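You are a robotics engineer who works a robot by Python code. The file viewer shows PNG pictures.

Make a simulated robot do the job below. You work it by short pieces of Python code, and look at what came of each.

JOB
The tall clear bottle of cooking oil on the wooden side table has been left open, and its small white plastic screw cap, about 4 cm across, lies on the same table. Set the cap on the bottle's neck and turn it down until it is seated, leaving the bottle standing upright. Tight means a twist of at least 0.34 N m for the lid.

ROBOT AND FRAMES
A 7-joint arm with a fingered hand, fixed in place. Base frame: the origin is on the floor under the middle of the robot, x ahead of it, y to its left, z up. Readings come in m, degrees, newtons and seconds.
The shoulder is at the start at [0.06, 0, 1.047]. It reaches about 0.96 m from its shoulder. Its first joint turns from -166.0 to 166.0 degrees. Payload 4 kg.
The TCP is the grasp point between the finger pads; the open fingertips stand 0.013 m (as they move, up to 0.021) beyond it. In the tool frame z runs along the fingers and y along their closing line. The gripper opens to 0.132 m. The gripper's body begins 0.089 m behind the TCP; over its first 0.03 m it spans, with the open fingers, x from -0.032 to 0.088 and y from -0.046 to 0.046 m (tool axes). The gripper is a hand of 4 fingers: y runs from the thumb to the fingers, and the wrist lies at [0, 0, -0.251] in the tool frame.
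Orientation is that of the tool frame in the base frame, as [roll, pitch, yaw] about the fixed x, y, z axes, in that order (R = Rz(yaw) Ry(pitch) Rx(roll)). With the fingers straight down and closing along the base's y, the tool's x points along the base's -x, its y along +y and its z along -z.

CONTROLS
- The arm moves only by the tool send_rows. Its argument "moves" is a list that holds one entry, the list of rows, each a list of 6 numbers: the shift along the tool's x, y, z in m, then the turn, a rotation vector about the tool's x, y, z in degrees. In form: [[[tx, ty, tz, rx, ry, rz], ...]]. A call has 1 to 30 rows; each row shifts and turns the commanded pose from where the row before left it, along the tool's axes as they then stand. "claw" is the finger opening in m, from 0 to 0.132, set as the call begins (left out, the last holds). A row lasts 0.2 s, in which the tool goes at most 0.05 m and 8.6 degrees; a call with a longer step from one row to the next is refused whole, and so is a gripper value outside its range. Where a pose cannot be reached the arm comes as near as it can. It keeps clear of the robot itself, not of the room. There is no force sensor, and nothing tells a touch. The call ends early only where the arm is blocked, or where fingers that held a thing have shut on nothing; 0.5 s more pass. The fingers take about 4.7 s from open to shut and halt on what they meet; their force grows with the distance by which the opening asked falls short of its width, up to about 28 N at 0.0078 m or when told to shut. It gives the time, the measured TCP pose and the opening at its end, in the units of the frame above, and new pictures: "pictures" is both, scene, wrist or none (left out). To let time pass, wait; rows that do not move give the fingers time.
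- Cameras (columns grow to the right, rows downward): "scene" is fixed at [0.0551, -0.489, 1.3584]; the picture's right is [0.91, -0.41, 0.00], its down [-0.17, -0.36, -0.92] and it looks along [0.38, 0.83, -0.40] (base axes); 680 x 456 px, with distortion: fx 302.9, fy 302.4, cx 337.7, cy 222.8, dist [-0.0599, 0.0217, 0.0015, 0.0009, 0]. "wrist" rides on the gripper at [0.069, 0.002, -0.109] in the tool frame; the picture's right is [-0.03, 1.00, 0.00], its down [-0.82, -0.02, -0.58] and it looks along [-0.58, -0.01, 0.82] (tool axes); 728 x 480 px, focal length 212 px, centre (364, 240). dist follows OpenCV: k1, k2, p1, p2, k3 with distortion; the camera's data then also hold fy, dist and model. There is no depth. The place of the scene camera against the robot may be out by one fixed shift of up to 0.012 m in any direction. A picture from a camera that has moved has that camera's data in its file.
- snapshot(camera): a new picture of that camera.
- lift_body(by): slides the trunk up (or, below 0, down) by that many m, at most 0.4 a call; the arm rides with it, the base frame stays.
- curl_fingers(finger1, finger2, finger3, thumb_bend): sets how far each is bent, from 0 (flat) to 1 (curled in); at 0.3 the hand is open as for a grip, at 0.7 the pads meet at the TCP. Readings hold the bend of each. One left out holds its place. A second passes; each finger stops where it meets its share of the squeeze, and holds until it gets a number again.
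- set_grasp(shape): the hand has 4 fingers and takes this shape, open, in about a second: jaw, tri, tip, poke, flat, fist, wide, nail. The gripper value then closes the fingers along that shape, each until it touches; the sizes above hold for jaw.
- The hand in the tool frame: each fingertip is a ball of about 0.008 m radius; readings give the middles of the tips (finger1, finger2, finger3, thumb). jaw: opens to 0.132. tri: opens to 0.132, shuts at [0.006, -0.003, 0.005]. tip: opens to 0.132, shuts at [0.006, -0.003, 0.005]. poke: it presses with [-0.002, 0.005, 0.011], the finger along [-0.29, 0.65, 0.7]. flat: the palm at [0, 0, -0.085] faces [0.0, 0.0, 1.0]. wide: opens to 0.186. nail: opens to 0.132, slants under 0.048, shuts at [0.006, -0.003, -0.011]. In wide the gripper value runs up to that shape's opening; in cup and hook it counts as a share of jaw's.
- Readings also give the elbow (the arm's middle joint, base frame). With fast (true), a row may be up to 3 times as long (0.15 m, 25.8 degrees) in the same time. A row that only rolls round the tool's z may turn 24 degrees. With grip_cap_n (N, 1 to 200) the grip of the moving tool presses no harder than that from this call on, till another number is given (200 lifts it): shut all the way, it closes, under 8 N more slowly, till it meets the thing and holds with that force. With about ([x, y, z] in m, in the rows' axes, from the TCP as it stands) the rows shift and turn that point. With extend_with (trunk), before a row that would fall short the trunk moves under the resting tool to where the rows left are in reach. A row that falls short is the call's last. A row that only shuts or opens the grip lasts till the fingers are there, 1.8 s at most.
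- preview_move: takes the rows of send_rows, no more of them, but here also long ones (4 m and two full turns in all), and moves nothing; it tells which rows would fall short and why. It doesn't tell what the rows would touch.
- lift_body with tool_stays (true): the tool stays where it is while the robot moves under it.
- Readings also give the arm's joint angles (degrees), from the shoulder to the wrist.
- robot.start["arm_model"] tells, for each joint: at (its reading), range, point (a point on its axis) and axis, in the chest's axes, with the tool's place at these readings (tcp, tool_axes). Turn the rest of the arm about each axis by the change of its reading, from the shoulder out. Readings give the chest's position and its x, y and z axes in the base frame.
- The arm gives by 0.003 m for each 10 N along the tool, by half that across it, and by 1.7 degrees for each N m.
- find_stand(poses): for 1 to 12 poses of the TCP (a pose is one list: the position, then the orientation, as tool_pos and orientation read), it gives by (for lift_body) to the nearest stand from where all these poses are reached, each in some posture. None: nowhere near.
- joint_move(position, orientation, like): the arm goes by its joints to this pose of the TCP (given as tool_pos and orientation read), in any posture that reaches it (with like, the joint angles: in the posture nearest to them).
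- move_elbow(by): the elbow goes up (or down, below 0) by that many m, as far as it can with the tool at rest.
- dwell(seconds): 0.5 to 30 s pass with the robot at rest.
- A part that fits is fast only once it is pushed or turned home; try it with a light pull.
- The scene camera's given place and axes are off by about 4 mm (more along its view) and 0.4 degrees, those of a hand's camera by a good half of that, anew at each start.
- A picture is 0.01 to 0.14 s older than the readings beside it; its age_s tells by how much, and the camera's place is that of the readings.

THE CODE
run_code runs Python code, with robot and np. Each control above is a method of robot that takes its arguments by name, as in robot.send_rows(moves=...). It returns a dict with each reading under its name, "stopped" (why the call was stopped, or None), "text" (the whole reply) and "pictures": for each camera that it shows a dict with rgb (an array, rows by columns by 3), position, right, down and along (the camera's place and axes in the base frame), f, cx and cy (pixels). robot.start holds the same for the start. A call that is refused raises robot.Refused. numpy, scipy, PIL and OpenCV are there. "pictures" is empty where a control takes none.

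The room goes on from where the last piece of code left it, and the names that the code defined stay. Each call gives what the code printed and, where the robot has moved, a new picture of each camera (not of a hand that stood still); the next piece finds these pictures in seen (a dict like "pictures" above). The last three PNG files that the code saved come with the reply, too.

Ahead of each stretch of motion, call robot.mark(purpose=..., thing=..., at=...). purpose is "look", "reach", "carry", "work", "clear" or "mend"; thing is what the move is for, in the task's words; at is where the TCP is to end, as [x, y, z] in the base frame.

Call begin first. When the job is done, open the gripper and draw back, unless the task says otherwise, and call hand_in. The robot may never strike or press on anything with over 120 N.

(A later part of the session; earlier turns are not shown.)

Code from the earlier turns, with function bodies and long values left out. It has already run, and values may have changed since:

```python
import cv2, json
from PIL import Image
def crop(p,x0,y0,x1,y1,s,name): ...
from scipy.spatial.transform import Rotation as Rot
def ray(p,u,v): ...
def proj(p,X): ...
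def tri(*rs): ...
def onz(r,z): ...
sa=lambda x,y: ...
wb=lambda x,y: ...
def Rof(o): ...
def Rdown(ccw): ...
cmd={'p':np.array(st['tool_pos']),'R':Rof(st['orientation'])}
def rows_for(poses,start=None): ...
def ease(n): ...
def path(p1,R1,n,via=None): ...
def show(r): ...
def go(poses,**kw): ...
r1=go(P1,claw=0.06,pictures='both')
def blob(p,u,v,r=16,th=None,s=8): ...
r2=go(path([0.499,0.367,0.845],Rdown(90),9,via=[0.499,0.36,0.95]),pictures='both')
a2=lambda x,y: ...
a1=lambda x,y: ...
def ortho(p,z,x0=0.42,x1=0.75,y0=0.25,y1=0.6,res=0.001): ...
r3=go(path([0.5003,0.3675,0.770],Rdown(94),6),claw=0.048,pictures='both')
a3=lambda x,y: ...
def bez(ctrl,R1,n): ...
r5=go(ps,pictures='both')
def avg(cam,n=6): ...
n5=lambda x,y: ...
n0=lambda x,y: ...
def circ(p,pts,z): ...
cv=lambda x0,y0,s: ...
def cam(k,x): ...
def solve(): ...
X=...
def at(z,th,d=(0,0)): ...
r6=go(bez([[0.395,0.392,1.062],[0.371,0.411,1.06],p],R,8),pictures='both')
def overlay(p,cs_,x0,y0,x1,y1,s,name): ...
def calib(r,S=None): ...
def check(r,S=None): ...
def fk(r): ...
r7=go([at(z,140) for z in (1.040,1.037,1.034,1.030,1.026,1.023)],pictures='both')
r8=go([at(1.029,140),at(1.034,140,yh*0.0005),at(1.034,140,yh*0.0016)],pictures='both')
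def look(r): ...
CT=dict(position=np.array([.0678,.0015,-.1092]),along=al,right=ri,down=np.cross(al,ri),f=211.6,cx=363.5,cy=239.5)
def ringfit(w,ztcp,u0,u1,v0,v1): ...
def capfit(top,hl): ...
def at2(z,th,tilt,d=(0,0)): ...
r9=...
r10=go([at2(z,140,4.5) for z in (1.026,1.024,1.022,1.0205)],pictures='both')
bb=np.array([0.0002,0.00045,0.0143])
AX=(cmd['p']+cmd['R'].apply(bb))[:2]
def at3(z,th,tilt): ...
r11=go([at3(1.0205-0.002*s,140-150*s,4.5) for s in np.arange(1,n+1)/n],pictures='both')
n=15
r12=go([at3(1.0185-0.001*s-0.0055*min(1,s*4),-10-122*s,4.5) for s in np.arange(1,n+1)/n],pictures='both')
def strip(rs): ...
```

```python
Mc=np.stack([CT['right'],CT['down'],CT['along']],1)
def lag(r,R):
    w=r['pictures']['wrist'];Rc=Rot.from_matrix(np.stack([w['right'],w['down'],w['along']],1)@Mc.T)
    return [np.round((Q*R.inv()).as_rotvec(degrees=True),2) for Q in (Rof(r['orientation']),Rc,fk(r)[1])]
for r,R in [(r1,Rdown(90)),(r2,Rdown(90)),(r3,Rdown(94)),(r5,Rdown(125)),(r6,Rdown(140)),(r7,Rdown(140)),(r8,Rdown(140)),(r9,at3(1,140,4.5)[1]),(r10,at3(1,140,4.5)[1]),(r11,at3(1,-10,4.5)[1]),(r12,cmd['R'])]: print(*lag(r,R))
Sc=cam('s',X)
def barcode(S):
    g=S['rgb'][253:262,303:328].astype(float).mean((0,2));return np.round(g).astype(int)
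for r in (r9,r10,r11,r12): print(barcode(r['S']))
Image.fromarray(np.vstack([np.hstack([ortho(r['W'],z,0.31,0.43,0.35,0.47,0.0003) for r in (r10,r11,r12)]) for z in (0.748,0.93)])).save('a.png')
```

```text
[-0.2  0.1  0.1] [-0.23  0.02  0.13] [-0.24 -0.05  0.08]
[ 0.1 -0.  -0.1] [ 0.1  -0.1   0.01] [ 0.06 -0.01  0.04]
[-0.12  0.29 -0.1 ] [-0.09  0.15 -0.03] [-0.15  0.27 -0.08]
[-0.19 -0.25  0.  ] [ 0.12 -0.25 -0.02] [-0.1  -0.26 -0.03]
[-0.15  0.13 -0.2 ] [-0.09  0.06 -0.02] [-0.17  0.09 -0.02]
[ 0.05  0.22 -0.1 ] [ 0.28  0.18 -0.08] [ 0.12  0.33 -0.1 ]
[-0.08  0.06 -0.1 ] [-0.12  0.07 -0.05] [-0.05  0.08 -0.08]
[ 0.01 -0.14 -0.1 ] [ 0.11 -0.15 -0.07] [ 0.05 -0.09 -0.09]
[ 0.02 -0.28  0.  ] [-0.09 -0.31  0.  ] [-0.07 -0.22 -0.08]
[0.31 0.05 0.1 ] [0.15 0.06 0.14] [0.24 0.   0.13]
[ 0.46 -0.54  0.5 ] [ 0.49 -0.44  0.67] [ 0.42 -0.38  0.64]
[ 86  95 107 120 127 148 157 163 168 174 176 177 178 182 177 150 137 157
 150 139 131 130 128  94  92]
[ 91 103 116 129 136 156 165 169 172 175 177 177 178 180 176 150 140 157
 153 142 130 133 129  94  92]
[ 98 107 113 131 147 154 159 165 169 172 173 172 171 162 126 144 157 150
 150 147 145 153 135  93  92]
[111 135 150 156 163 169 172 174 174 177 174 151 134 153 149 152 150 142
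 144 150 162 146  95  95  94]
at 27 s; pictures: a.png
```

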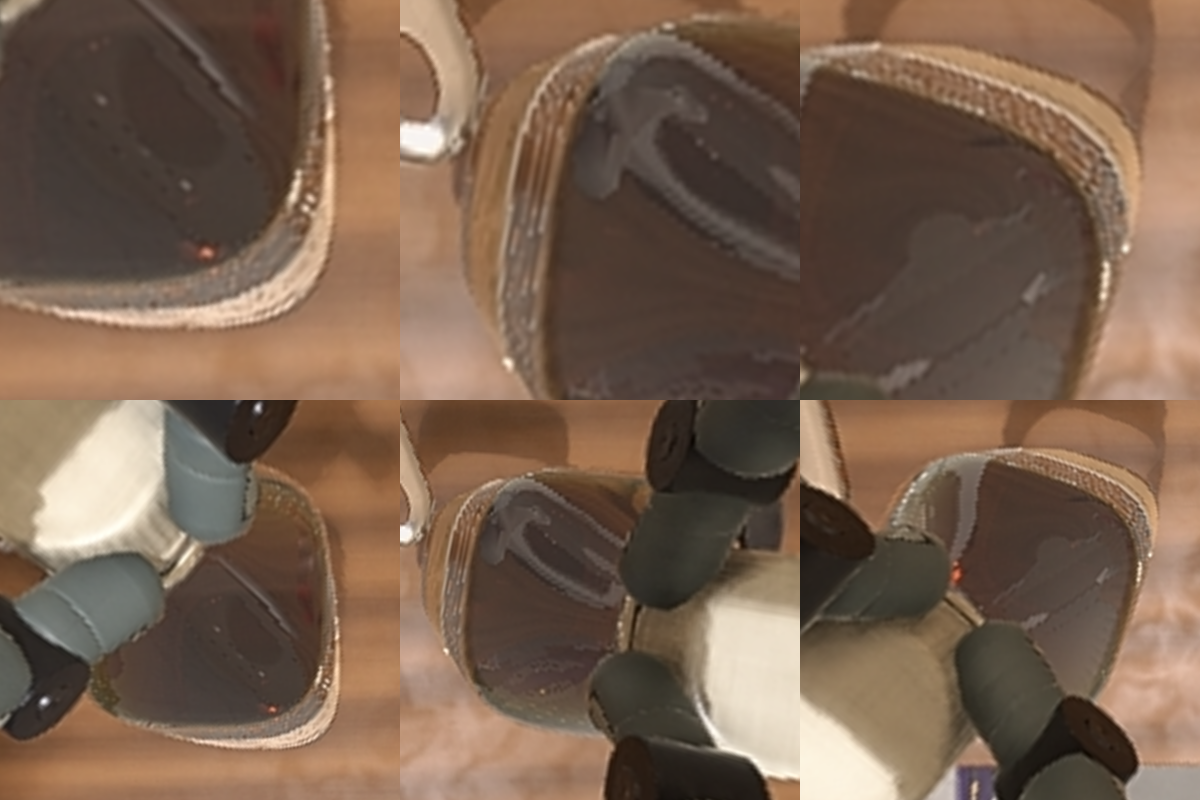

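```python
r13=go([at3(1.0095,-132,4.5),at3(1.0075,-133,4.5),at3(1.0072,-136,4.5),at3(1.0072,-138.5,4.5),at3(1.0072,-140,4.5)],pictures='both')
look(r13);strip([r11,r12,r13]);print(*lag(r13,cmd['R']))
for r in (r12,r13): print(barcode(r['S']))
Image.fromarray(np.hstack([ortho(r['W'],0.93,0.31,0.43,0.35,0.47,0.00025) for r in (r12,r13)])).save('c.png')
```

```text
stopped None
clock 28.2
tool_pos [0.3709, 0.4094, 1.0195]
orientation [-175.6, -0.5, 40.7]
grip_width 0.015
bend [0.7, 0.7, 0.67, 0.67]
fingertips [[0.0171, 0.0098, 0.0018], [-0.0182, 0.0102, 0.0019], [-0.0176, -0.0145, 0.0034], [0.0216, -0.0092, 0.0028]]
joint angles [-65.7, 26.4, -21.0, 88.2, 14.7, 66.8, 90.3]
elbow [0.154, 0.1745, 1.3623]
chest position [-0.0016, -0.0016, 1.0462]
cmd [0.3697 0.4086 1.0072] [-175.5    0.    40. ]
fk [0.3693 0.4085 1.0177] cam-based [0.3705 0.4105 1.019 ]
[ 0.25 -0.45  0.7 ] [ 0.19 -0.26  0.76] [ 0.15 -0.35  0.68]
[111 135 150 156 163 169 172 174 174 177 174 151 134 153 149 152 150 142
 144 150 162 146  95  95  94]
[119 142 153 158 164 168 170 171 174 177 165 136 137 149 142 152 145 144
 143 158 162 124  95  95  94]
at 28 s; pictures: scene, wrist, a.png, b.png, c.png
```

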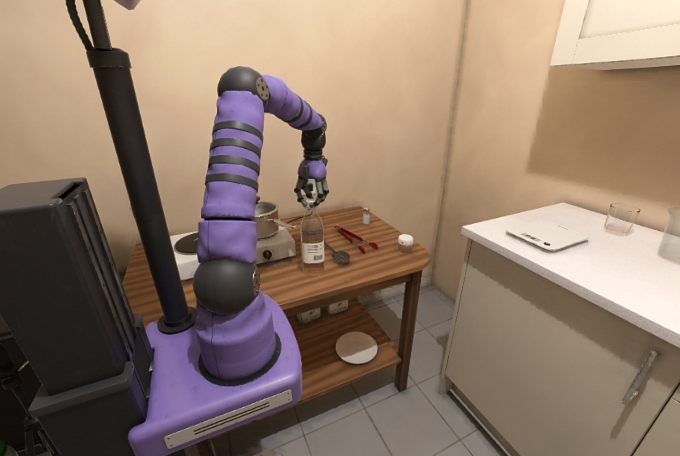

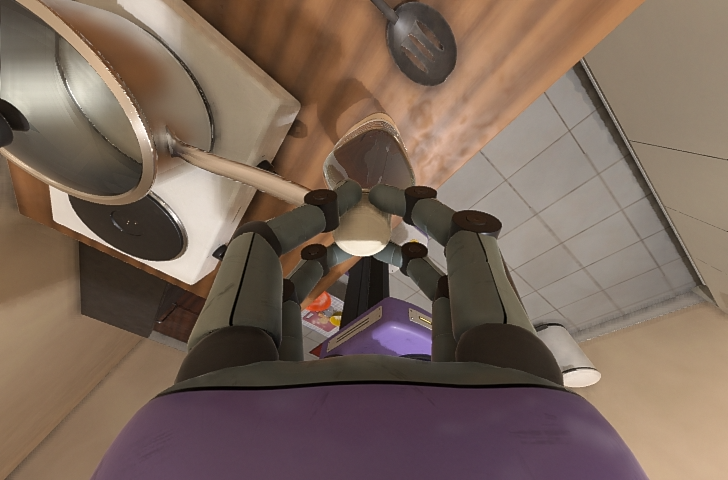

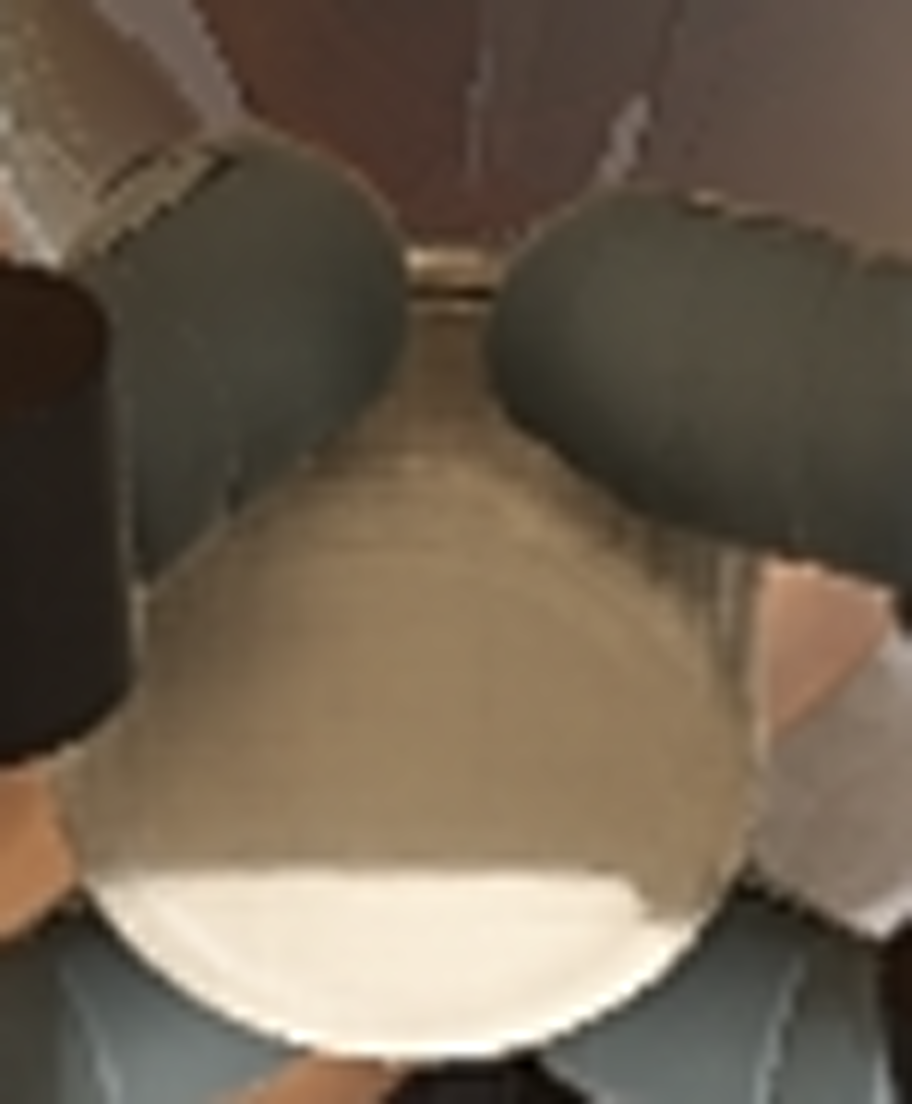

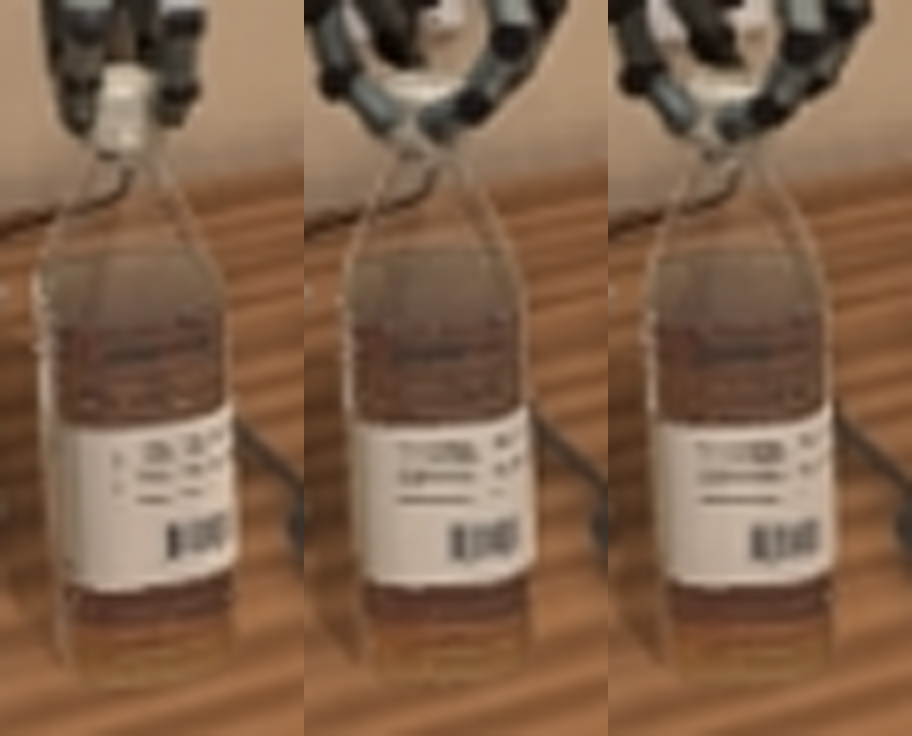

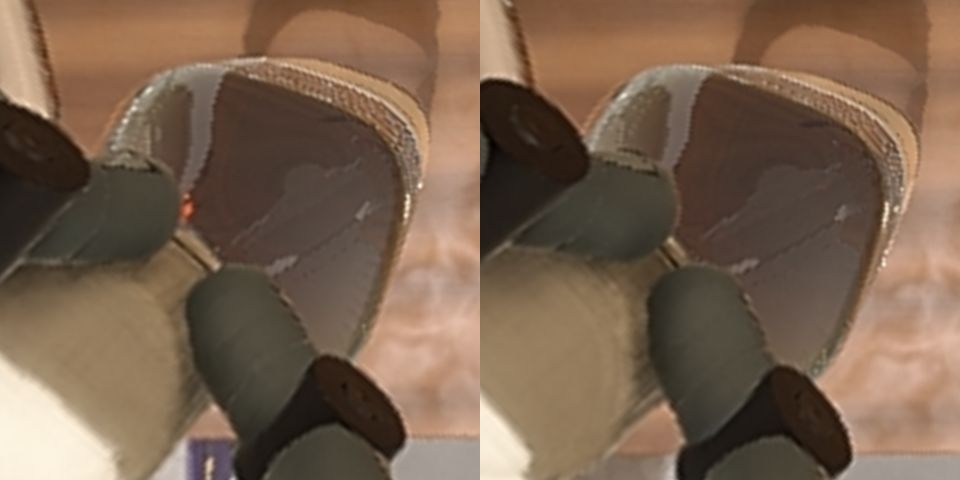

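```python
r14=go([at3(1.010,-141,4.5),at3(1.013,-142,4.5),at3(1.016,-143,4.5)],pictures='both')
look(r14);strip([r12,r13,r14]);print(*lag(r14,cmd['R']))
for r in (r13,r14): print(barcode(r['S']))
Image.fromarray(np.hstack([ortho(r['W'],0.93,0.31,0.43,0.35,0.47,0.00025) for r in (r13,r14)])).save('c.png')
```

```text
stopped None
clock 29.1
tool_pos [0.37, 0.4095, 1.019]
orientation [-175.4, 0.1, 37.3]
grip_width 0.0146
bend [0.7, 0.7, 0.67, 0.67]
fingertips [[0.0171, 0.0098, 0.0018], [-0.0182, 0.0102, 0.0019], [-0.018, -0.0142, 0.0039], [0.0216, -0.0092, 0.0028]]
joint angles [-66.0, 26.3, -21.6, 88.3, 15.0, 67.1, 93.5]
elbow [0.1533, 0.1719, 1.3654]
chest position [-0.0009, -0.0009, 1.046]
cmd [0.3697 0.4086 1.016 ] [-175.5    0.    37. ]
fk [0.3697 0.4074 1.0184] cam-based [0.3729 0.4108 1.0173]
[0.02 0.14 0.3 ] [-0.04  0.07  0.08] [-0.09  0.04  0.14]
[119 142 153 158 164 168 170 171 174 177 165 136 137 149 142 152 145 144
 143 158 162 124  95  95  94]
[129 146 155 160 169 173 175 175 179 172 146 141 158 147 153 151 137 154
 160 174 166 131  95  95  94]
at 29 s; pictures: scene, wrist, a.png, b.png, c.png
```

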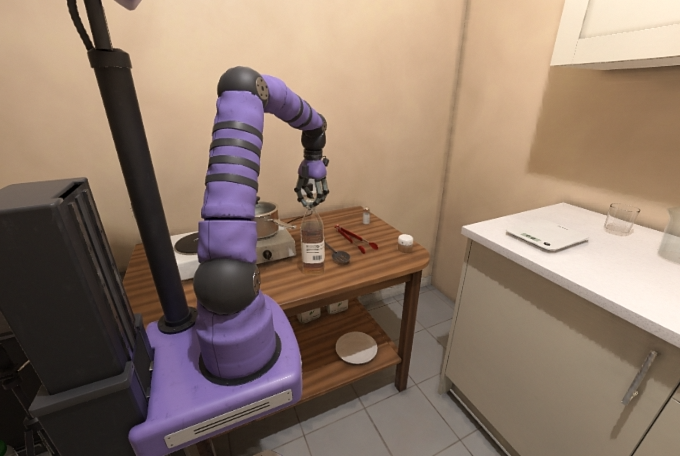

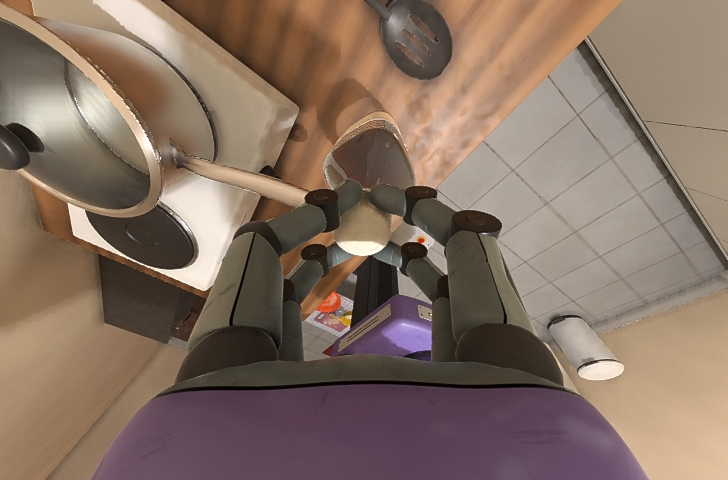

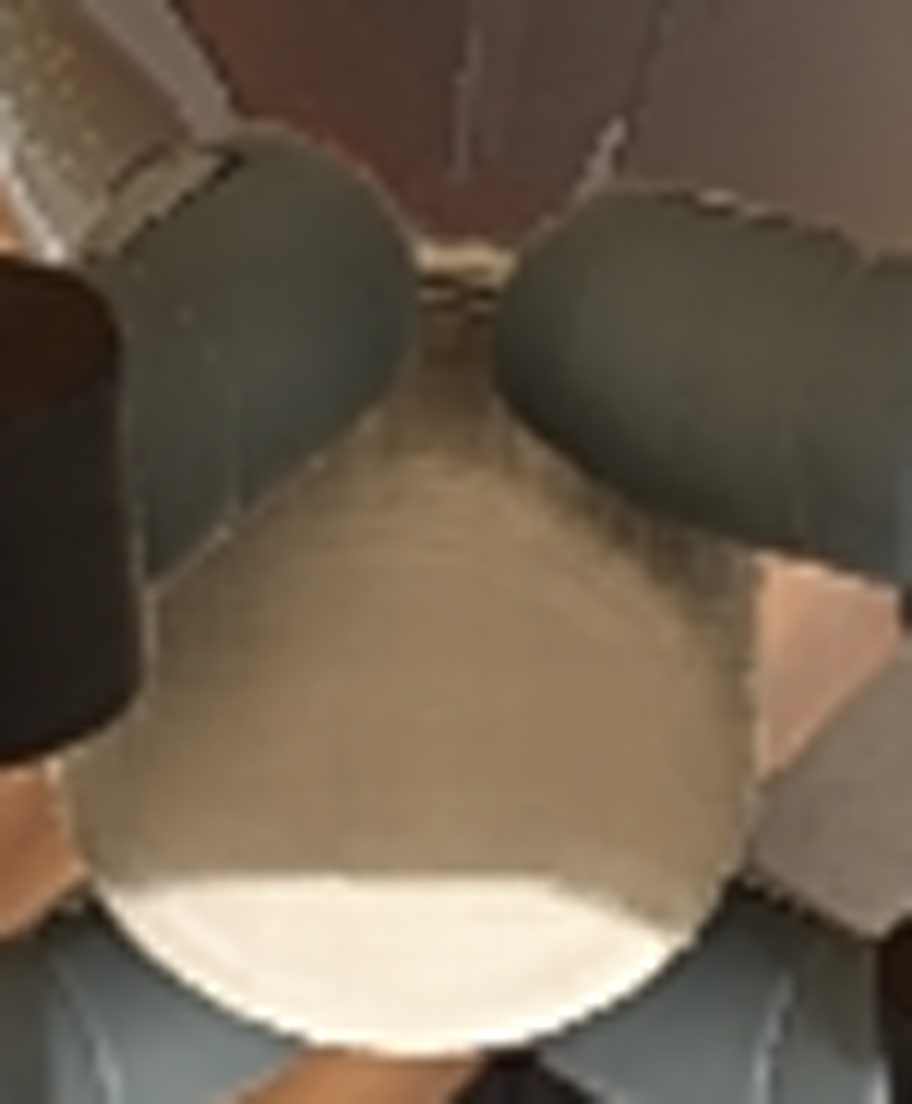

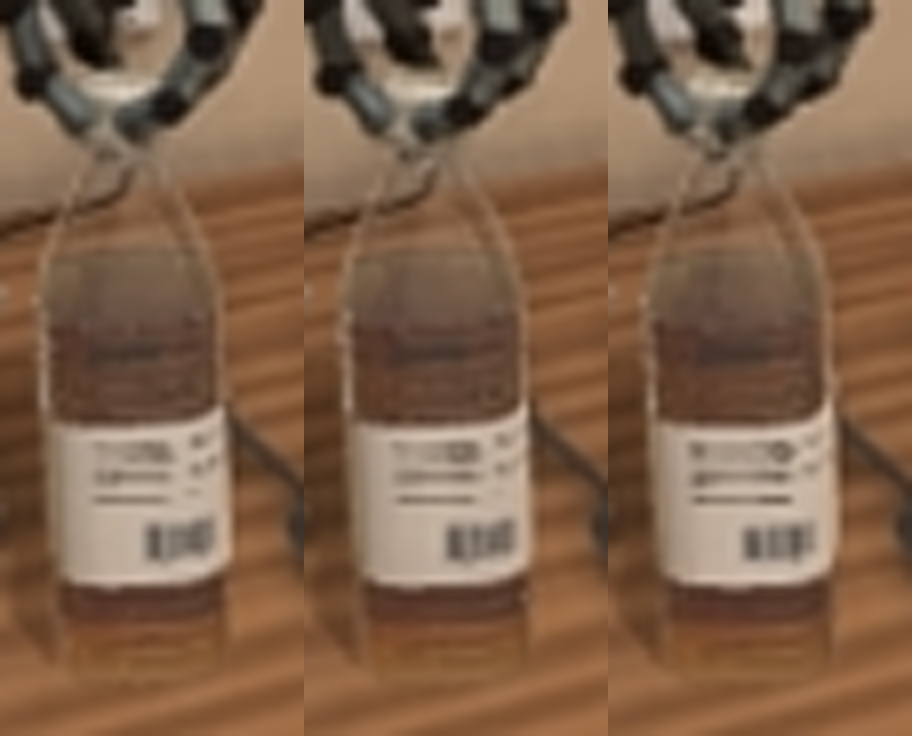

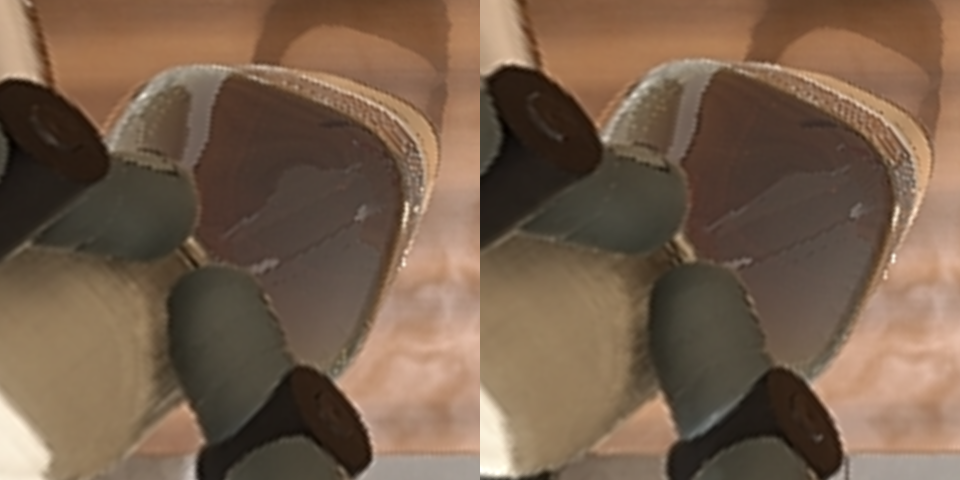

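```python
robot.mark(purpose='work',thing='white plastic screw cap',at=[0.370,0.409,1.023])
r15=go([at3(1.019,-143,4.5),at3(1.021,-142,4.5),at3(1.0225,-138,4.5),at3(1.023,-131,4.5),at3(1.023,-123,4.5),at3(1.023,-116,4.5),at3(1.023,-112,4.5)],pictures='both')
look(r15);strip([r9,r14,r15]);print(*lag(r15,cmd['R']))
for r in (r9,r14,r15): print(barcode(r['S']))
for r in (r9,r14,r15): print(np.round(r['S']['rgb'][238:268,308:311].mean((1,2))).astype(int))
```

```text
stopped None
clock 31.1
tool_pos [0.3708, 0.4102, 1.0213]
orientation [-175.7, -0.1, 67.8]
grip_width 0.014
bend [0.7, 0.69, 0.67, 0.68]
fingertips [[0.0176, 0.0105, 0.0028], [-0.0188, 0.0107, 0.0033], [-0.018, -0.0142, 0.0039], [0.021, -0.006, 0.0017]]
joint angles [-61.3, 27.0, -14.9, 85.7, 11.4, 69.8, 65.9]
elbow [0.1664, 0.1705, 1.361]
chest position [0.0009, -0.0, 1.0466]
cmd [0.37   0.4088 1.023 ] [-175.5   -0.    68. ]
fk [0.3708 0.4094 1.0212] cam-based [0.3718 0.4116 1.0208]
[ 0.02 -0.22 -0.2 ] [-0.   -0.2  -0.18] [ 0.   -0.33 -0.13]
[ 86  95 107 120 127 148 157 163 168 174 176 177 178 182 177 150 137 157
 150 139 131 130 128  94  92]
[129 146 155 160 169 173 175 175 179 172 146 141 158 147 153 151 137 154
 160 174 166 131  95  95  94]
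[103 115 129 132 146 162 167 170 172 175 174 175 176 175 159 127 150 144
 138 123 127 125  96  95  93]
[ 74  71  66  70  69  93 152 164 162 160 160 160 159 159 160 159 158 157
 156 155 155 154 154 155 156 149  64  59  62  61]
[ 71  72  68  69  68 129 187 156 148 155 160 124 149 178 124 178 176 174
 174 173 172 174 173 176 181  89  56  62  62  67]
[ 69  70  63  73  65 115 173 173 171 171 170 169 168 169 168 168 167 167
 167 166 165 166 165 167 172 108  59  62  65  69]
at 31 s; pictures: scene, wrist, a.png, b.png
```

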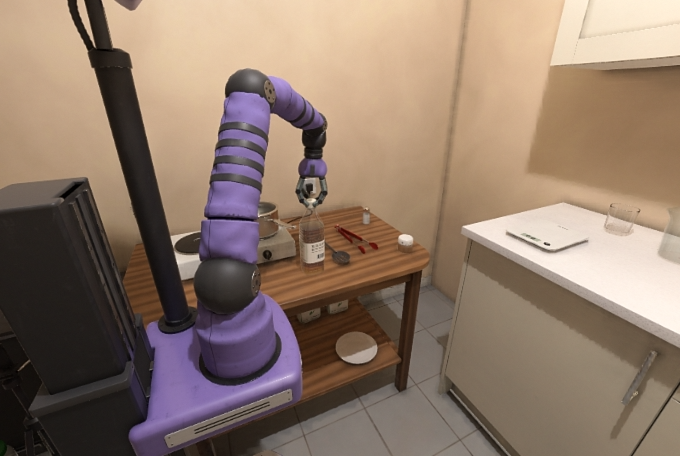

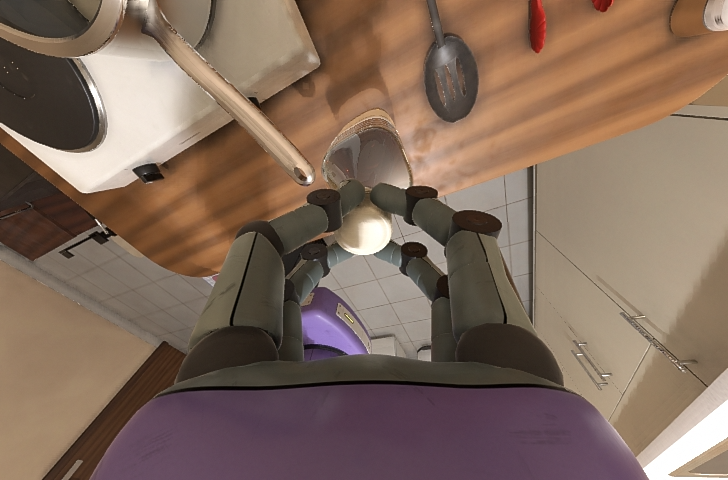

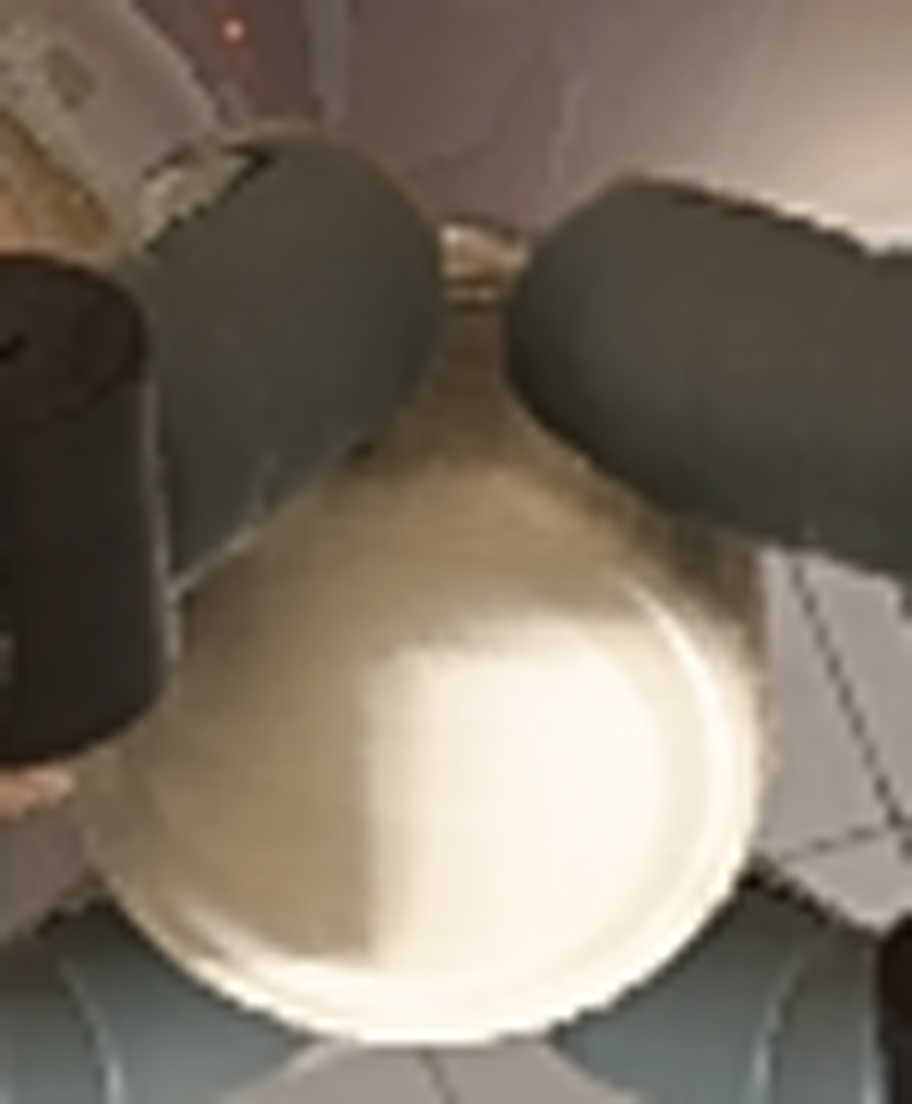

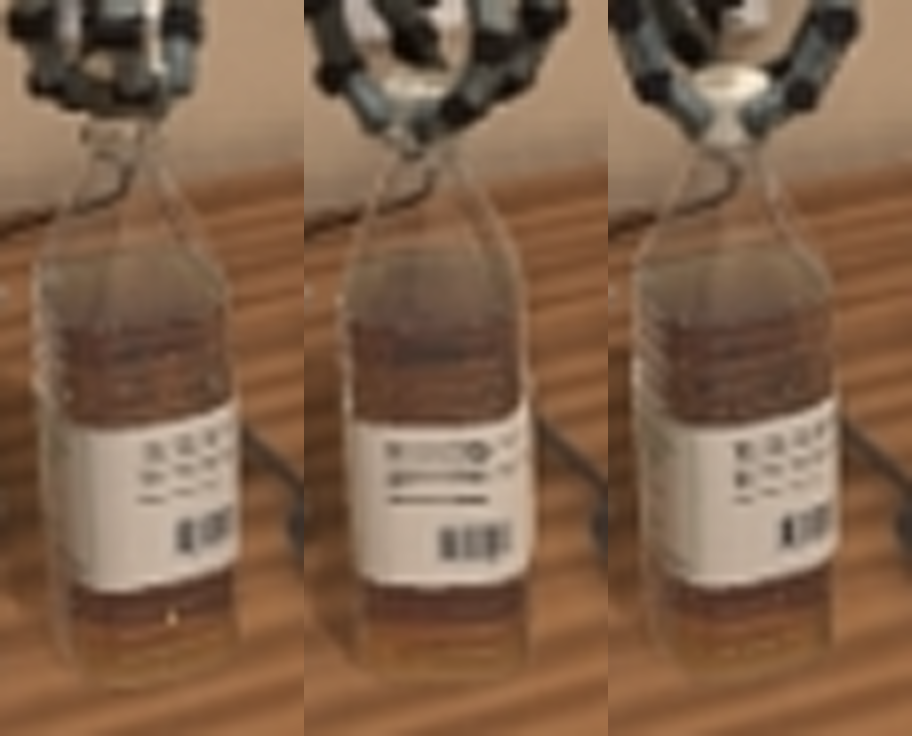

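```python
robot.mark(purpose='work',thing='white plastic screw cap',at=[0.369,0.409,1.021])
go([at3(1.0205,-112,4.5),at3(1.0185,-112,4.5)])
r16=go([at3(1.0185,-112,4.5),at3(1.019,-112,4.5),at3(1.0195,-112,4),at3(1.020,-112,2.7),at3(1.0205,-112,1.2),at3(1.021,-112,0)],claw=0.04,pictures='both')
look(r16);strip([r9,r15,r16]);print(*lag(r16,cmd['R']))
```

```text
stopped None
clock 31.9
tool_pos [0.3722, 0.4107, 1.0203]
orientation [-175.7, -0.2, 67.8]
grip_width 0.014
bend [0.7, 0.69, 0.67, 0.68]
fingertips [[0.0176, 0.0105, 0.0028], [-0.0188, 0.0107, 0.0033], [-0.018, -0.0142, 0.0039], [0.021, -0.006, 0.0017]]
joint angles [-61.3, 27.1, -14.9, 85.6, 11.5, 69.6, 66.0]
elbow [0.1664, 0.1705, 1.361]
chest position [0.0004, -0.0004, 1.0467]
cmd [0.37   0.4088 1.0185] [-175.5   -0.    68. ]
stopped None
clock 34.0
tool_pos [0.3685, 0.4091, 1.021]
orientation [-180.0, -0.1, 67.8]
grip_width 0.0411
bend [0.58, 0.58, 0.58, 0.58]
fingertips [[0.0178, 0.0277, 0.0051], [-0.0181, 0.0277, 0.0054], [-0.0181, -0.0273, 0.0048], [0.0187, -0.0285, 0.0055]]
joint angles [-64.2, 26.3, -15.9, 86.8, 7.7, 67.9, 69.2]
elbow [0.1568, 0.1702, 1.3625]
chest position [0.0005, -0.0004, 1.0466]
cmd [0.3689 0.4092 1.021 ] [180.   0.  68.]
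fk [0.3693 0.41   1.0214] cam-based [0.3698 0.4118 1.0217]
[ 0.09 -0.04 -0.2 ] [ 0.11  0.14 -0.2 ] [ 0.16  0.08 -0.23]
at 34 s; pictures: scene, wrist, a.png, b.png
```

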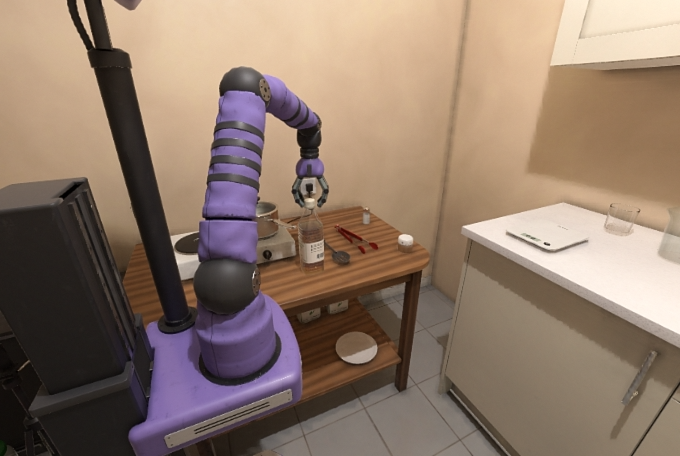

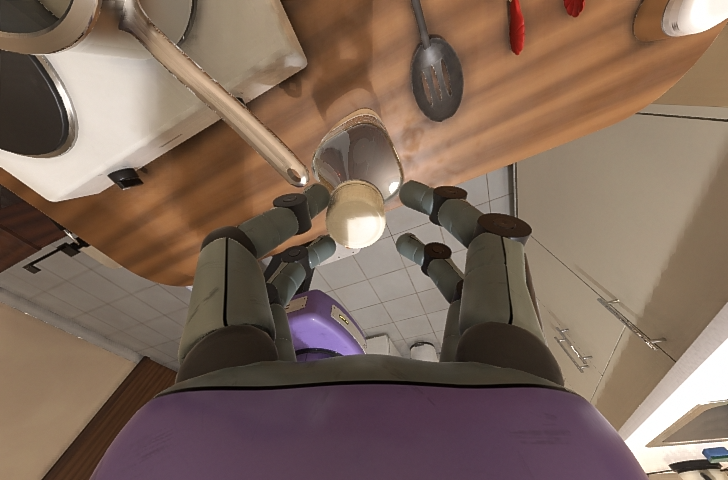

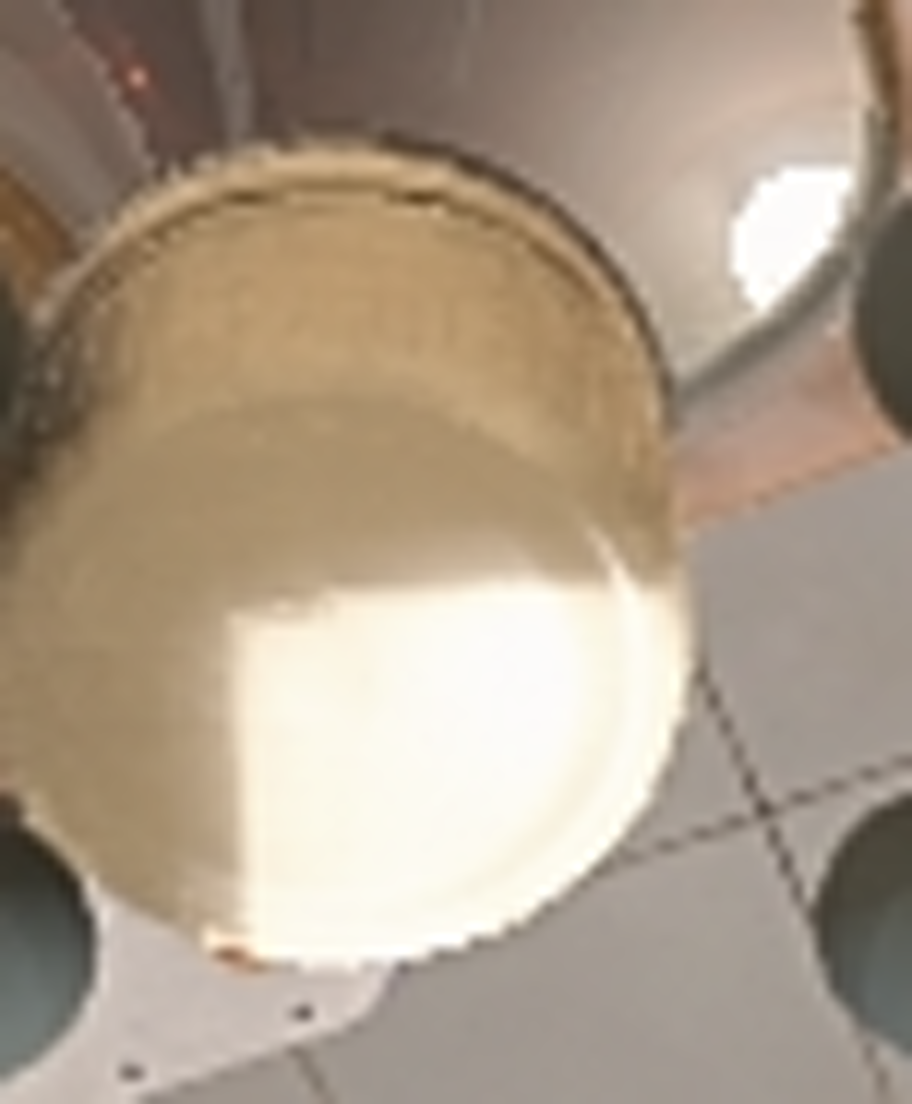

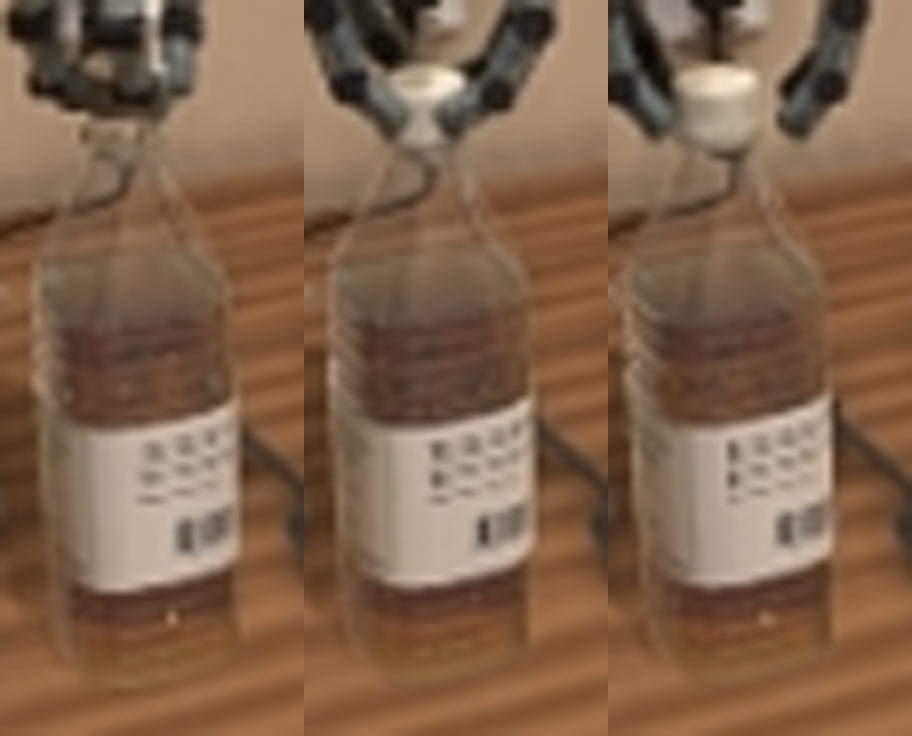

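```python
fx,_=capfit([(15,795),(90,875),(205,945),(335,968),(470,945),(585,875),(665,775),(693,650),(335,385)],[]);print(fx)
print(capfit([(112,730),(135,850),(230,960),(340,1008),(460,1020),(570,1003),(690,945),(780,850),(808,720),(465,440)],[]))
crop(r16['W'],300,160,430,275,8,'a.png')
```

```text
[ 3.3541 -4.6843 16.7633]
(array([-0.1216,  1.1011, 17.1227]), [])
at 34 s; pictures: a.png
```

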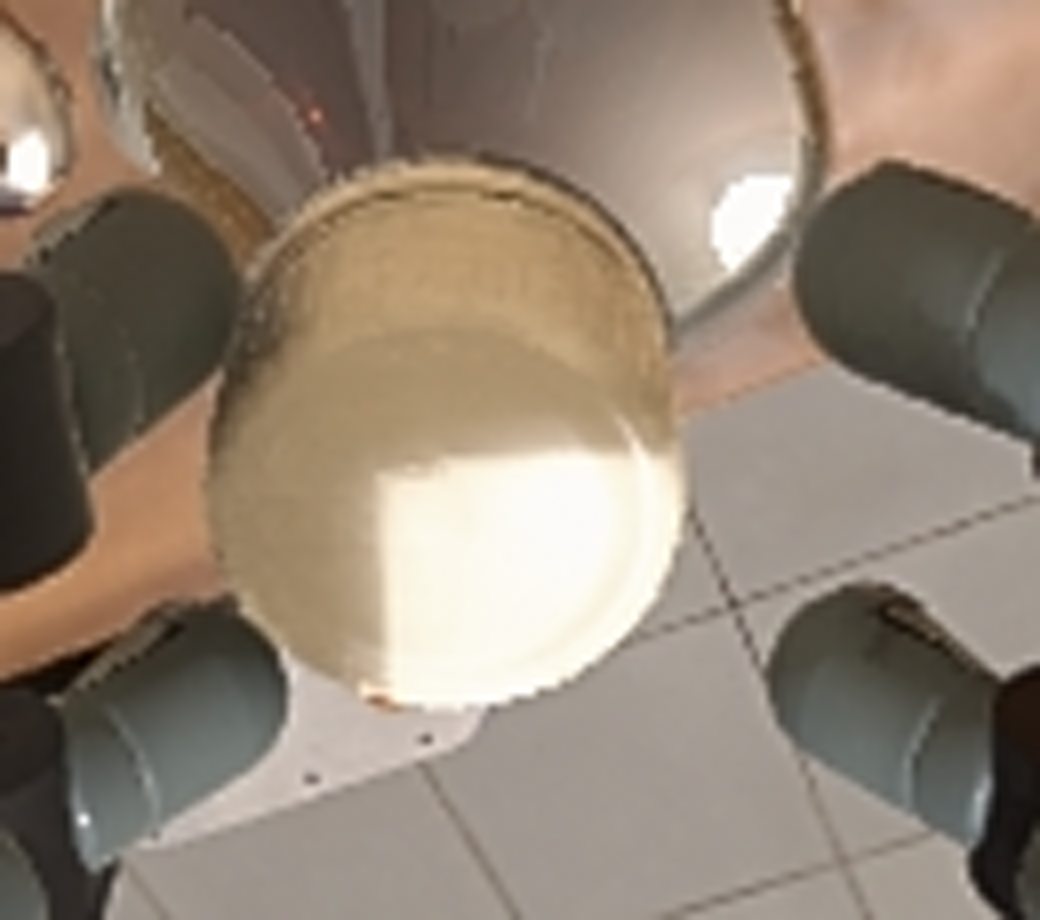

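```python
B=(cmd['p']+cmd['R'].apply([0.003,-0.0054,0]))[:2];print(B)
robot.mark(purpose='work',thing='white plastic screw cap',at=[float(B[0]),float(B[1]),1.019])
go([at(1.021,-112)])
r17=go([at(1.021,-112)],claw=0.0,pictures='both')
look(r17);strip([r9,r16,r17]);print(*lag(r17,cmd['R']))
for r in (r16,r17): print(barcode(r['S']))
```

```text
[0.3651 0.414 ]
stopped None
clock 34.6
tool_pos [0.3648, 0.4152, 1.0215]
orientation [-180.0, 0.0, 67.8]
grip_width 0.0411
bend [0.58, 0.58, 0.58, 0.58]
fingertips [[0.0178, 0.0277, 0.0051], [-0.0181, 0.0277, 0.0054], [-0.0181, -0.0273, 0.0048], [0.0187, -0.0285, 0.0055]]
joint angles [-64.8, 26.4, -15.8, 86.5, 7.6, 68.1, 70.0]
elbow [0.1552, 0.175, 1.3603]
chest position [0.0007, -0.0003, 1.0466]
cmd [0.3651 0.414  1.021 ] [180.   0.  68.]
stopped None
clock 37.5
tool_pos [0.3642, 0.4144, 1.0206]
orientation [-180.0, 0.0, 67.8]
grip_width 0.0178
bend [0.66, 0.7, 0.69, 0.63]
fingertips [[0.0185, 0.0144, 0.0042], [-0.0176, 0.0082, 0.0042], [-0.0182, -0.01, 0.004], [0.0205, -0.0152, 0.0041]]
joint angles [-64.7, 26.5, -15.7, 86.6, 7.6, 68.0, 69.9]
elbow [0.1552, 0.175, 1.3603]
chest position [0.0009, -0.0, 1.0465]
cmd [0.3651 0.414  1.021 ] [180.   0.  68.]
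fk [0.3654 0.4144 1.0205] cam-based [0.3665 0.4177 1.0209]
[ 0.   0.  -0.2] [ 0.08  0.18 -0.15] [ 0.03  0.12 -0.19]
[103 113 122 124 145 155 160 165 168 173 174 177 180 176 147 134 151 141
 128 121 128 106  96  96  94]
[112 119 122 144 152 157 161 164 169 170 172 175 172 145 133 147 139 130
 123 124 126  97  97  96  94]
at 37 s; pictures: scene, wrist, a.png, b.png
```

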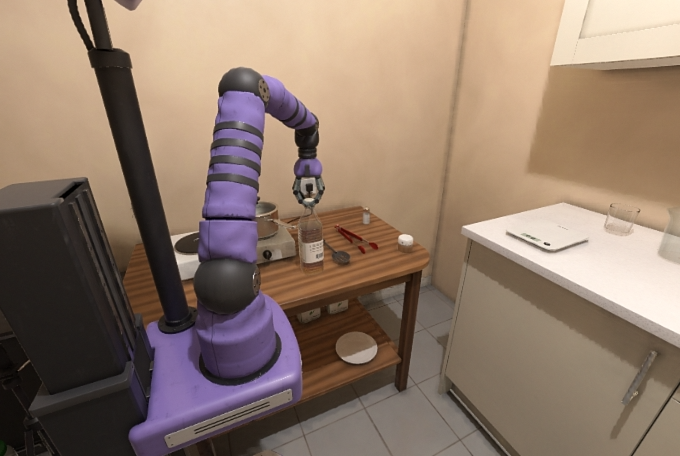

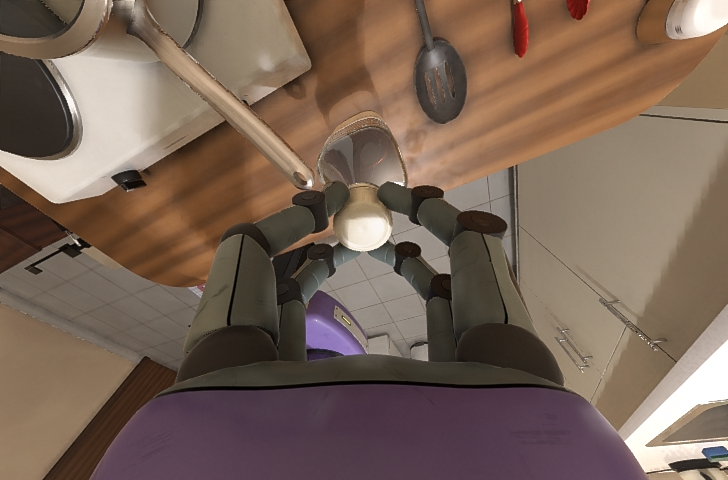

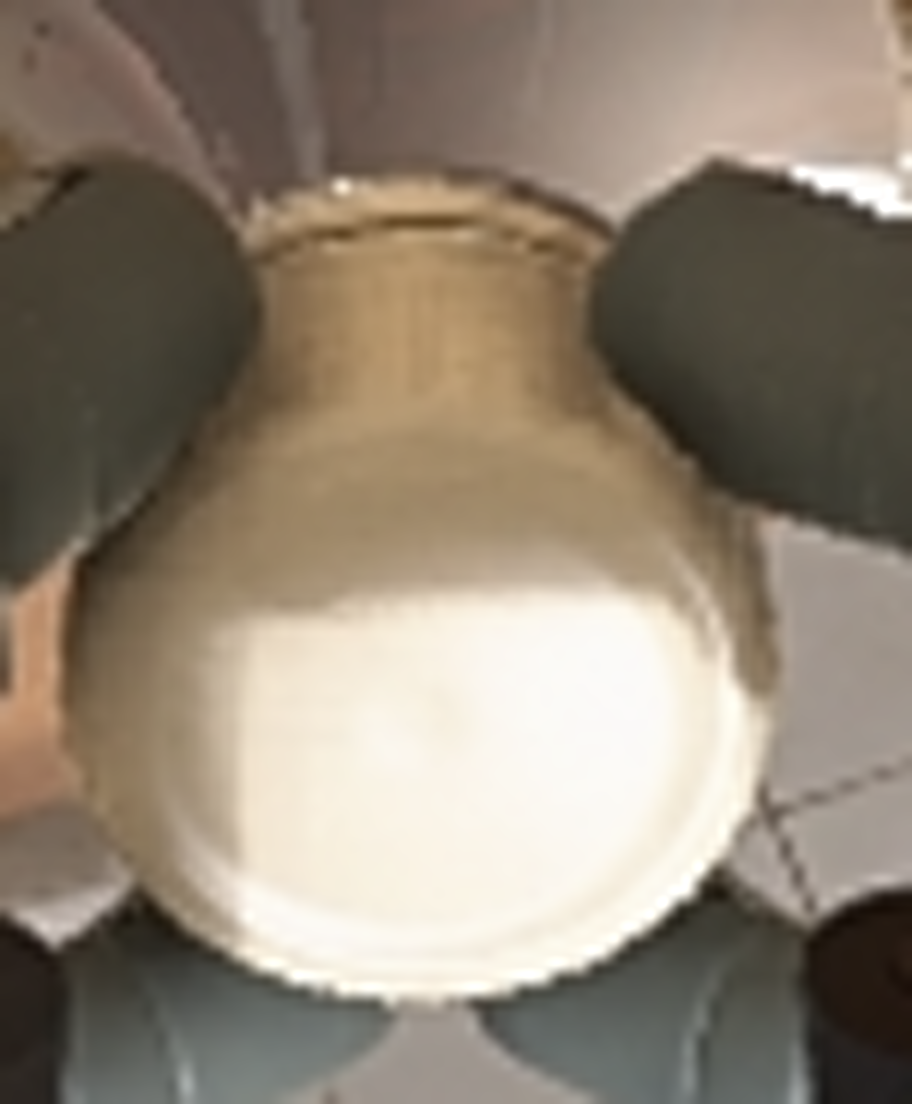

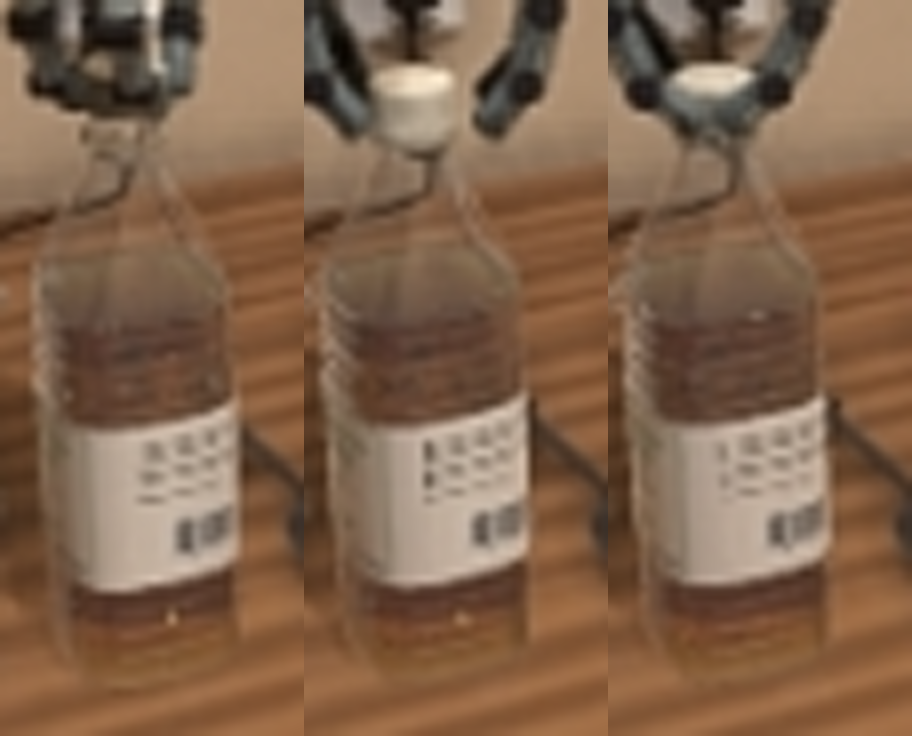

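```python
off=np.array([0.0015,-0.0016,0]);B=(cmd['p']+cmd['R'].apply(off))[:2]
r18=go([at(1.017,-112),at(1.012,-113),at(1.008,-115),at(1.0055,-118),at(1.005,-121),at(1.005,-124),at(1.005,-127)],pictures='both')
look(r18);strip([r9,r17,r18]);print(*lag(r18,cmd['R']))
for r in (r17,r18): print(barcode(r['S']))
```

```text
stopped None
clock 39.3
tool_pos [0.3658, 0.4173, 1.0175]
orientation [-179.8, -1.1, 53.7]
grip_width 0.019
bend [0.67, 0.72, 0.71, 0.63]
fingertips [[0.0183, 0.0136, 0.0037], [-0.0178, 0.0051, 0.0019], [-0.0181, -0.0076, 0.0026], [0.0202, -0.0165, 0.0029]]
joint angles [-66.7, 26.6, -18.3, 87.4, 9.1, 66.4, 83.0]
elbow [0.1493, 0.1785, 1.3617]
chest position [-0.0006, -0.0007, 1.0461]
cmd [0.3645 0.4139 1.005 ] [180.   0.  53.]
fk [0.3645 0.4169 1.017 ] cam-based [0.3647 0.417  1.0185]
[ 1.  -0.5  0.7] [ 0.98 -0.44  0.84] [ 0.96 -0.47  0.71]
[112 119 122 144 152 157 161 164 169 170 172 175 172 145 133 147 139 130
 123 124 126  97  97  96  94]
[135 156 165 170 172 175 177 177 176 176 167 140 142 154 143 148 136 132
 135 145 103  97  98  97  95]
at 39 s; pictures: scene, wrist, a.png, b.png
```

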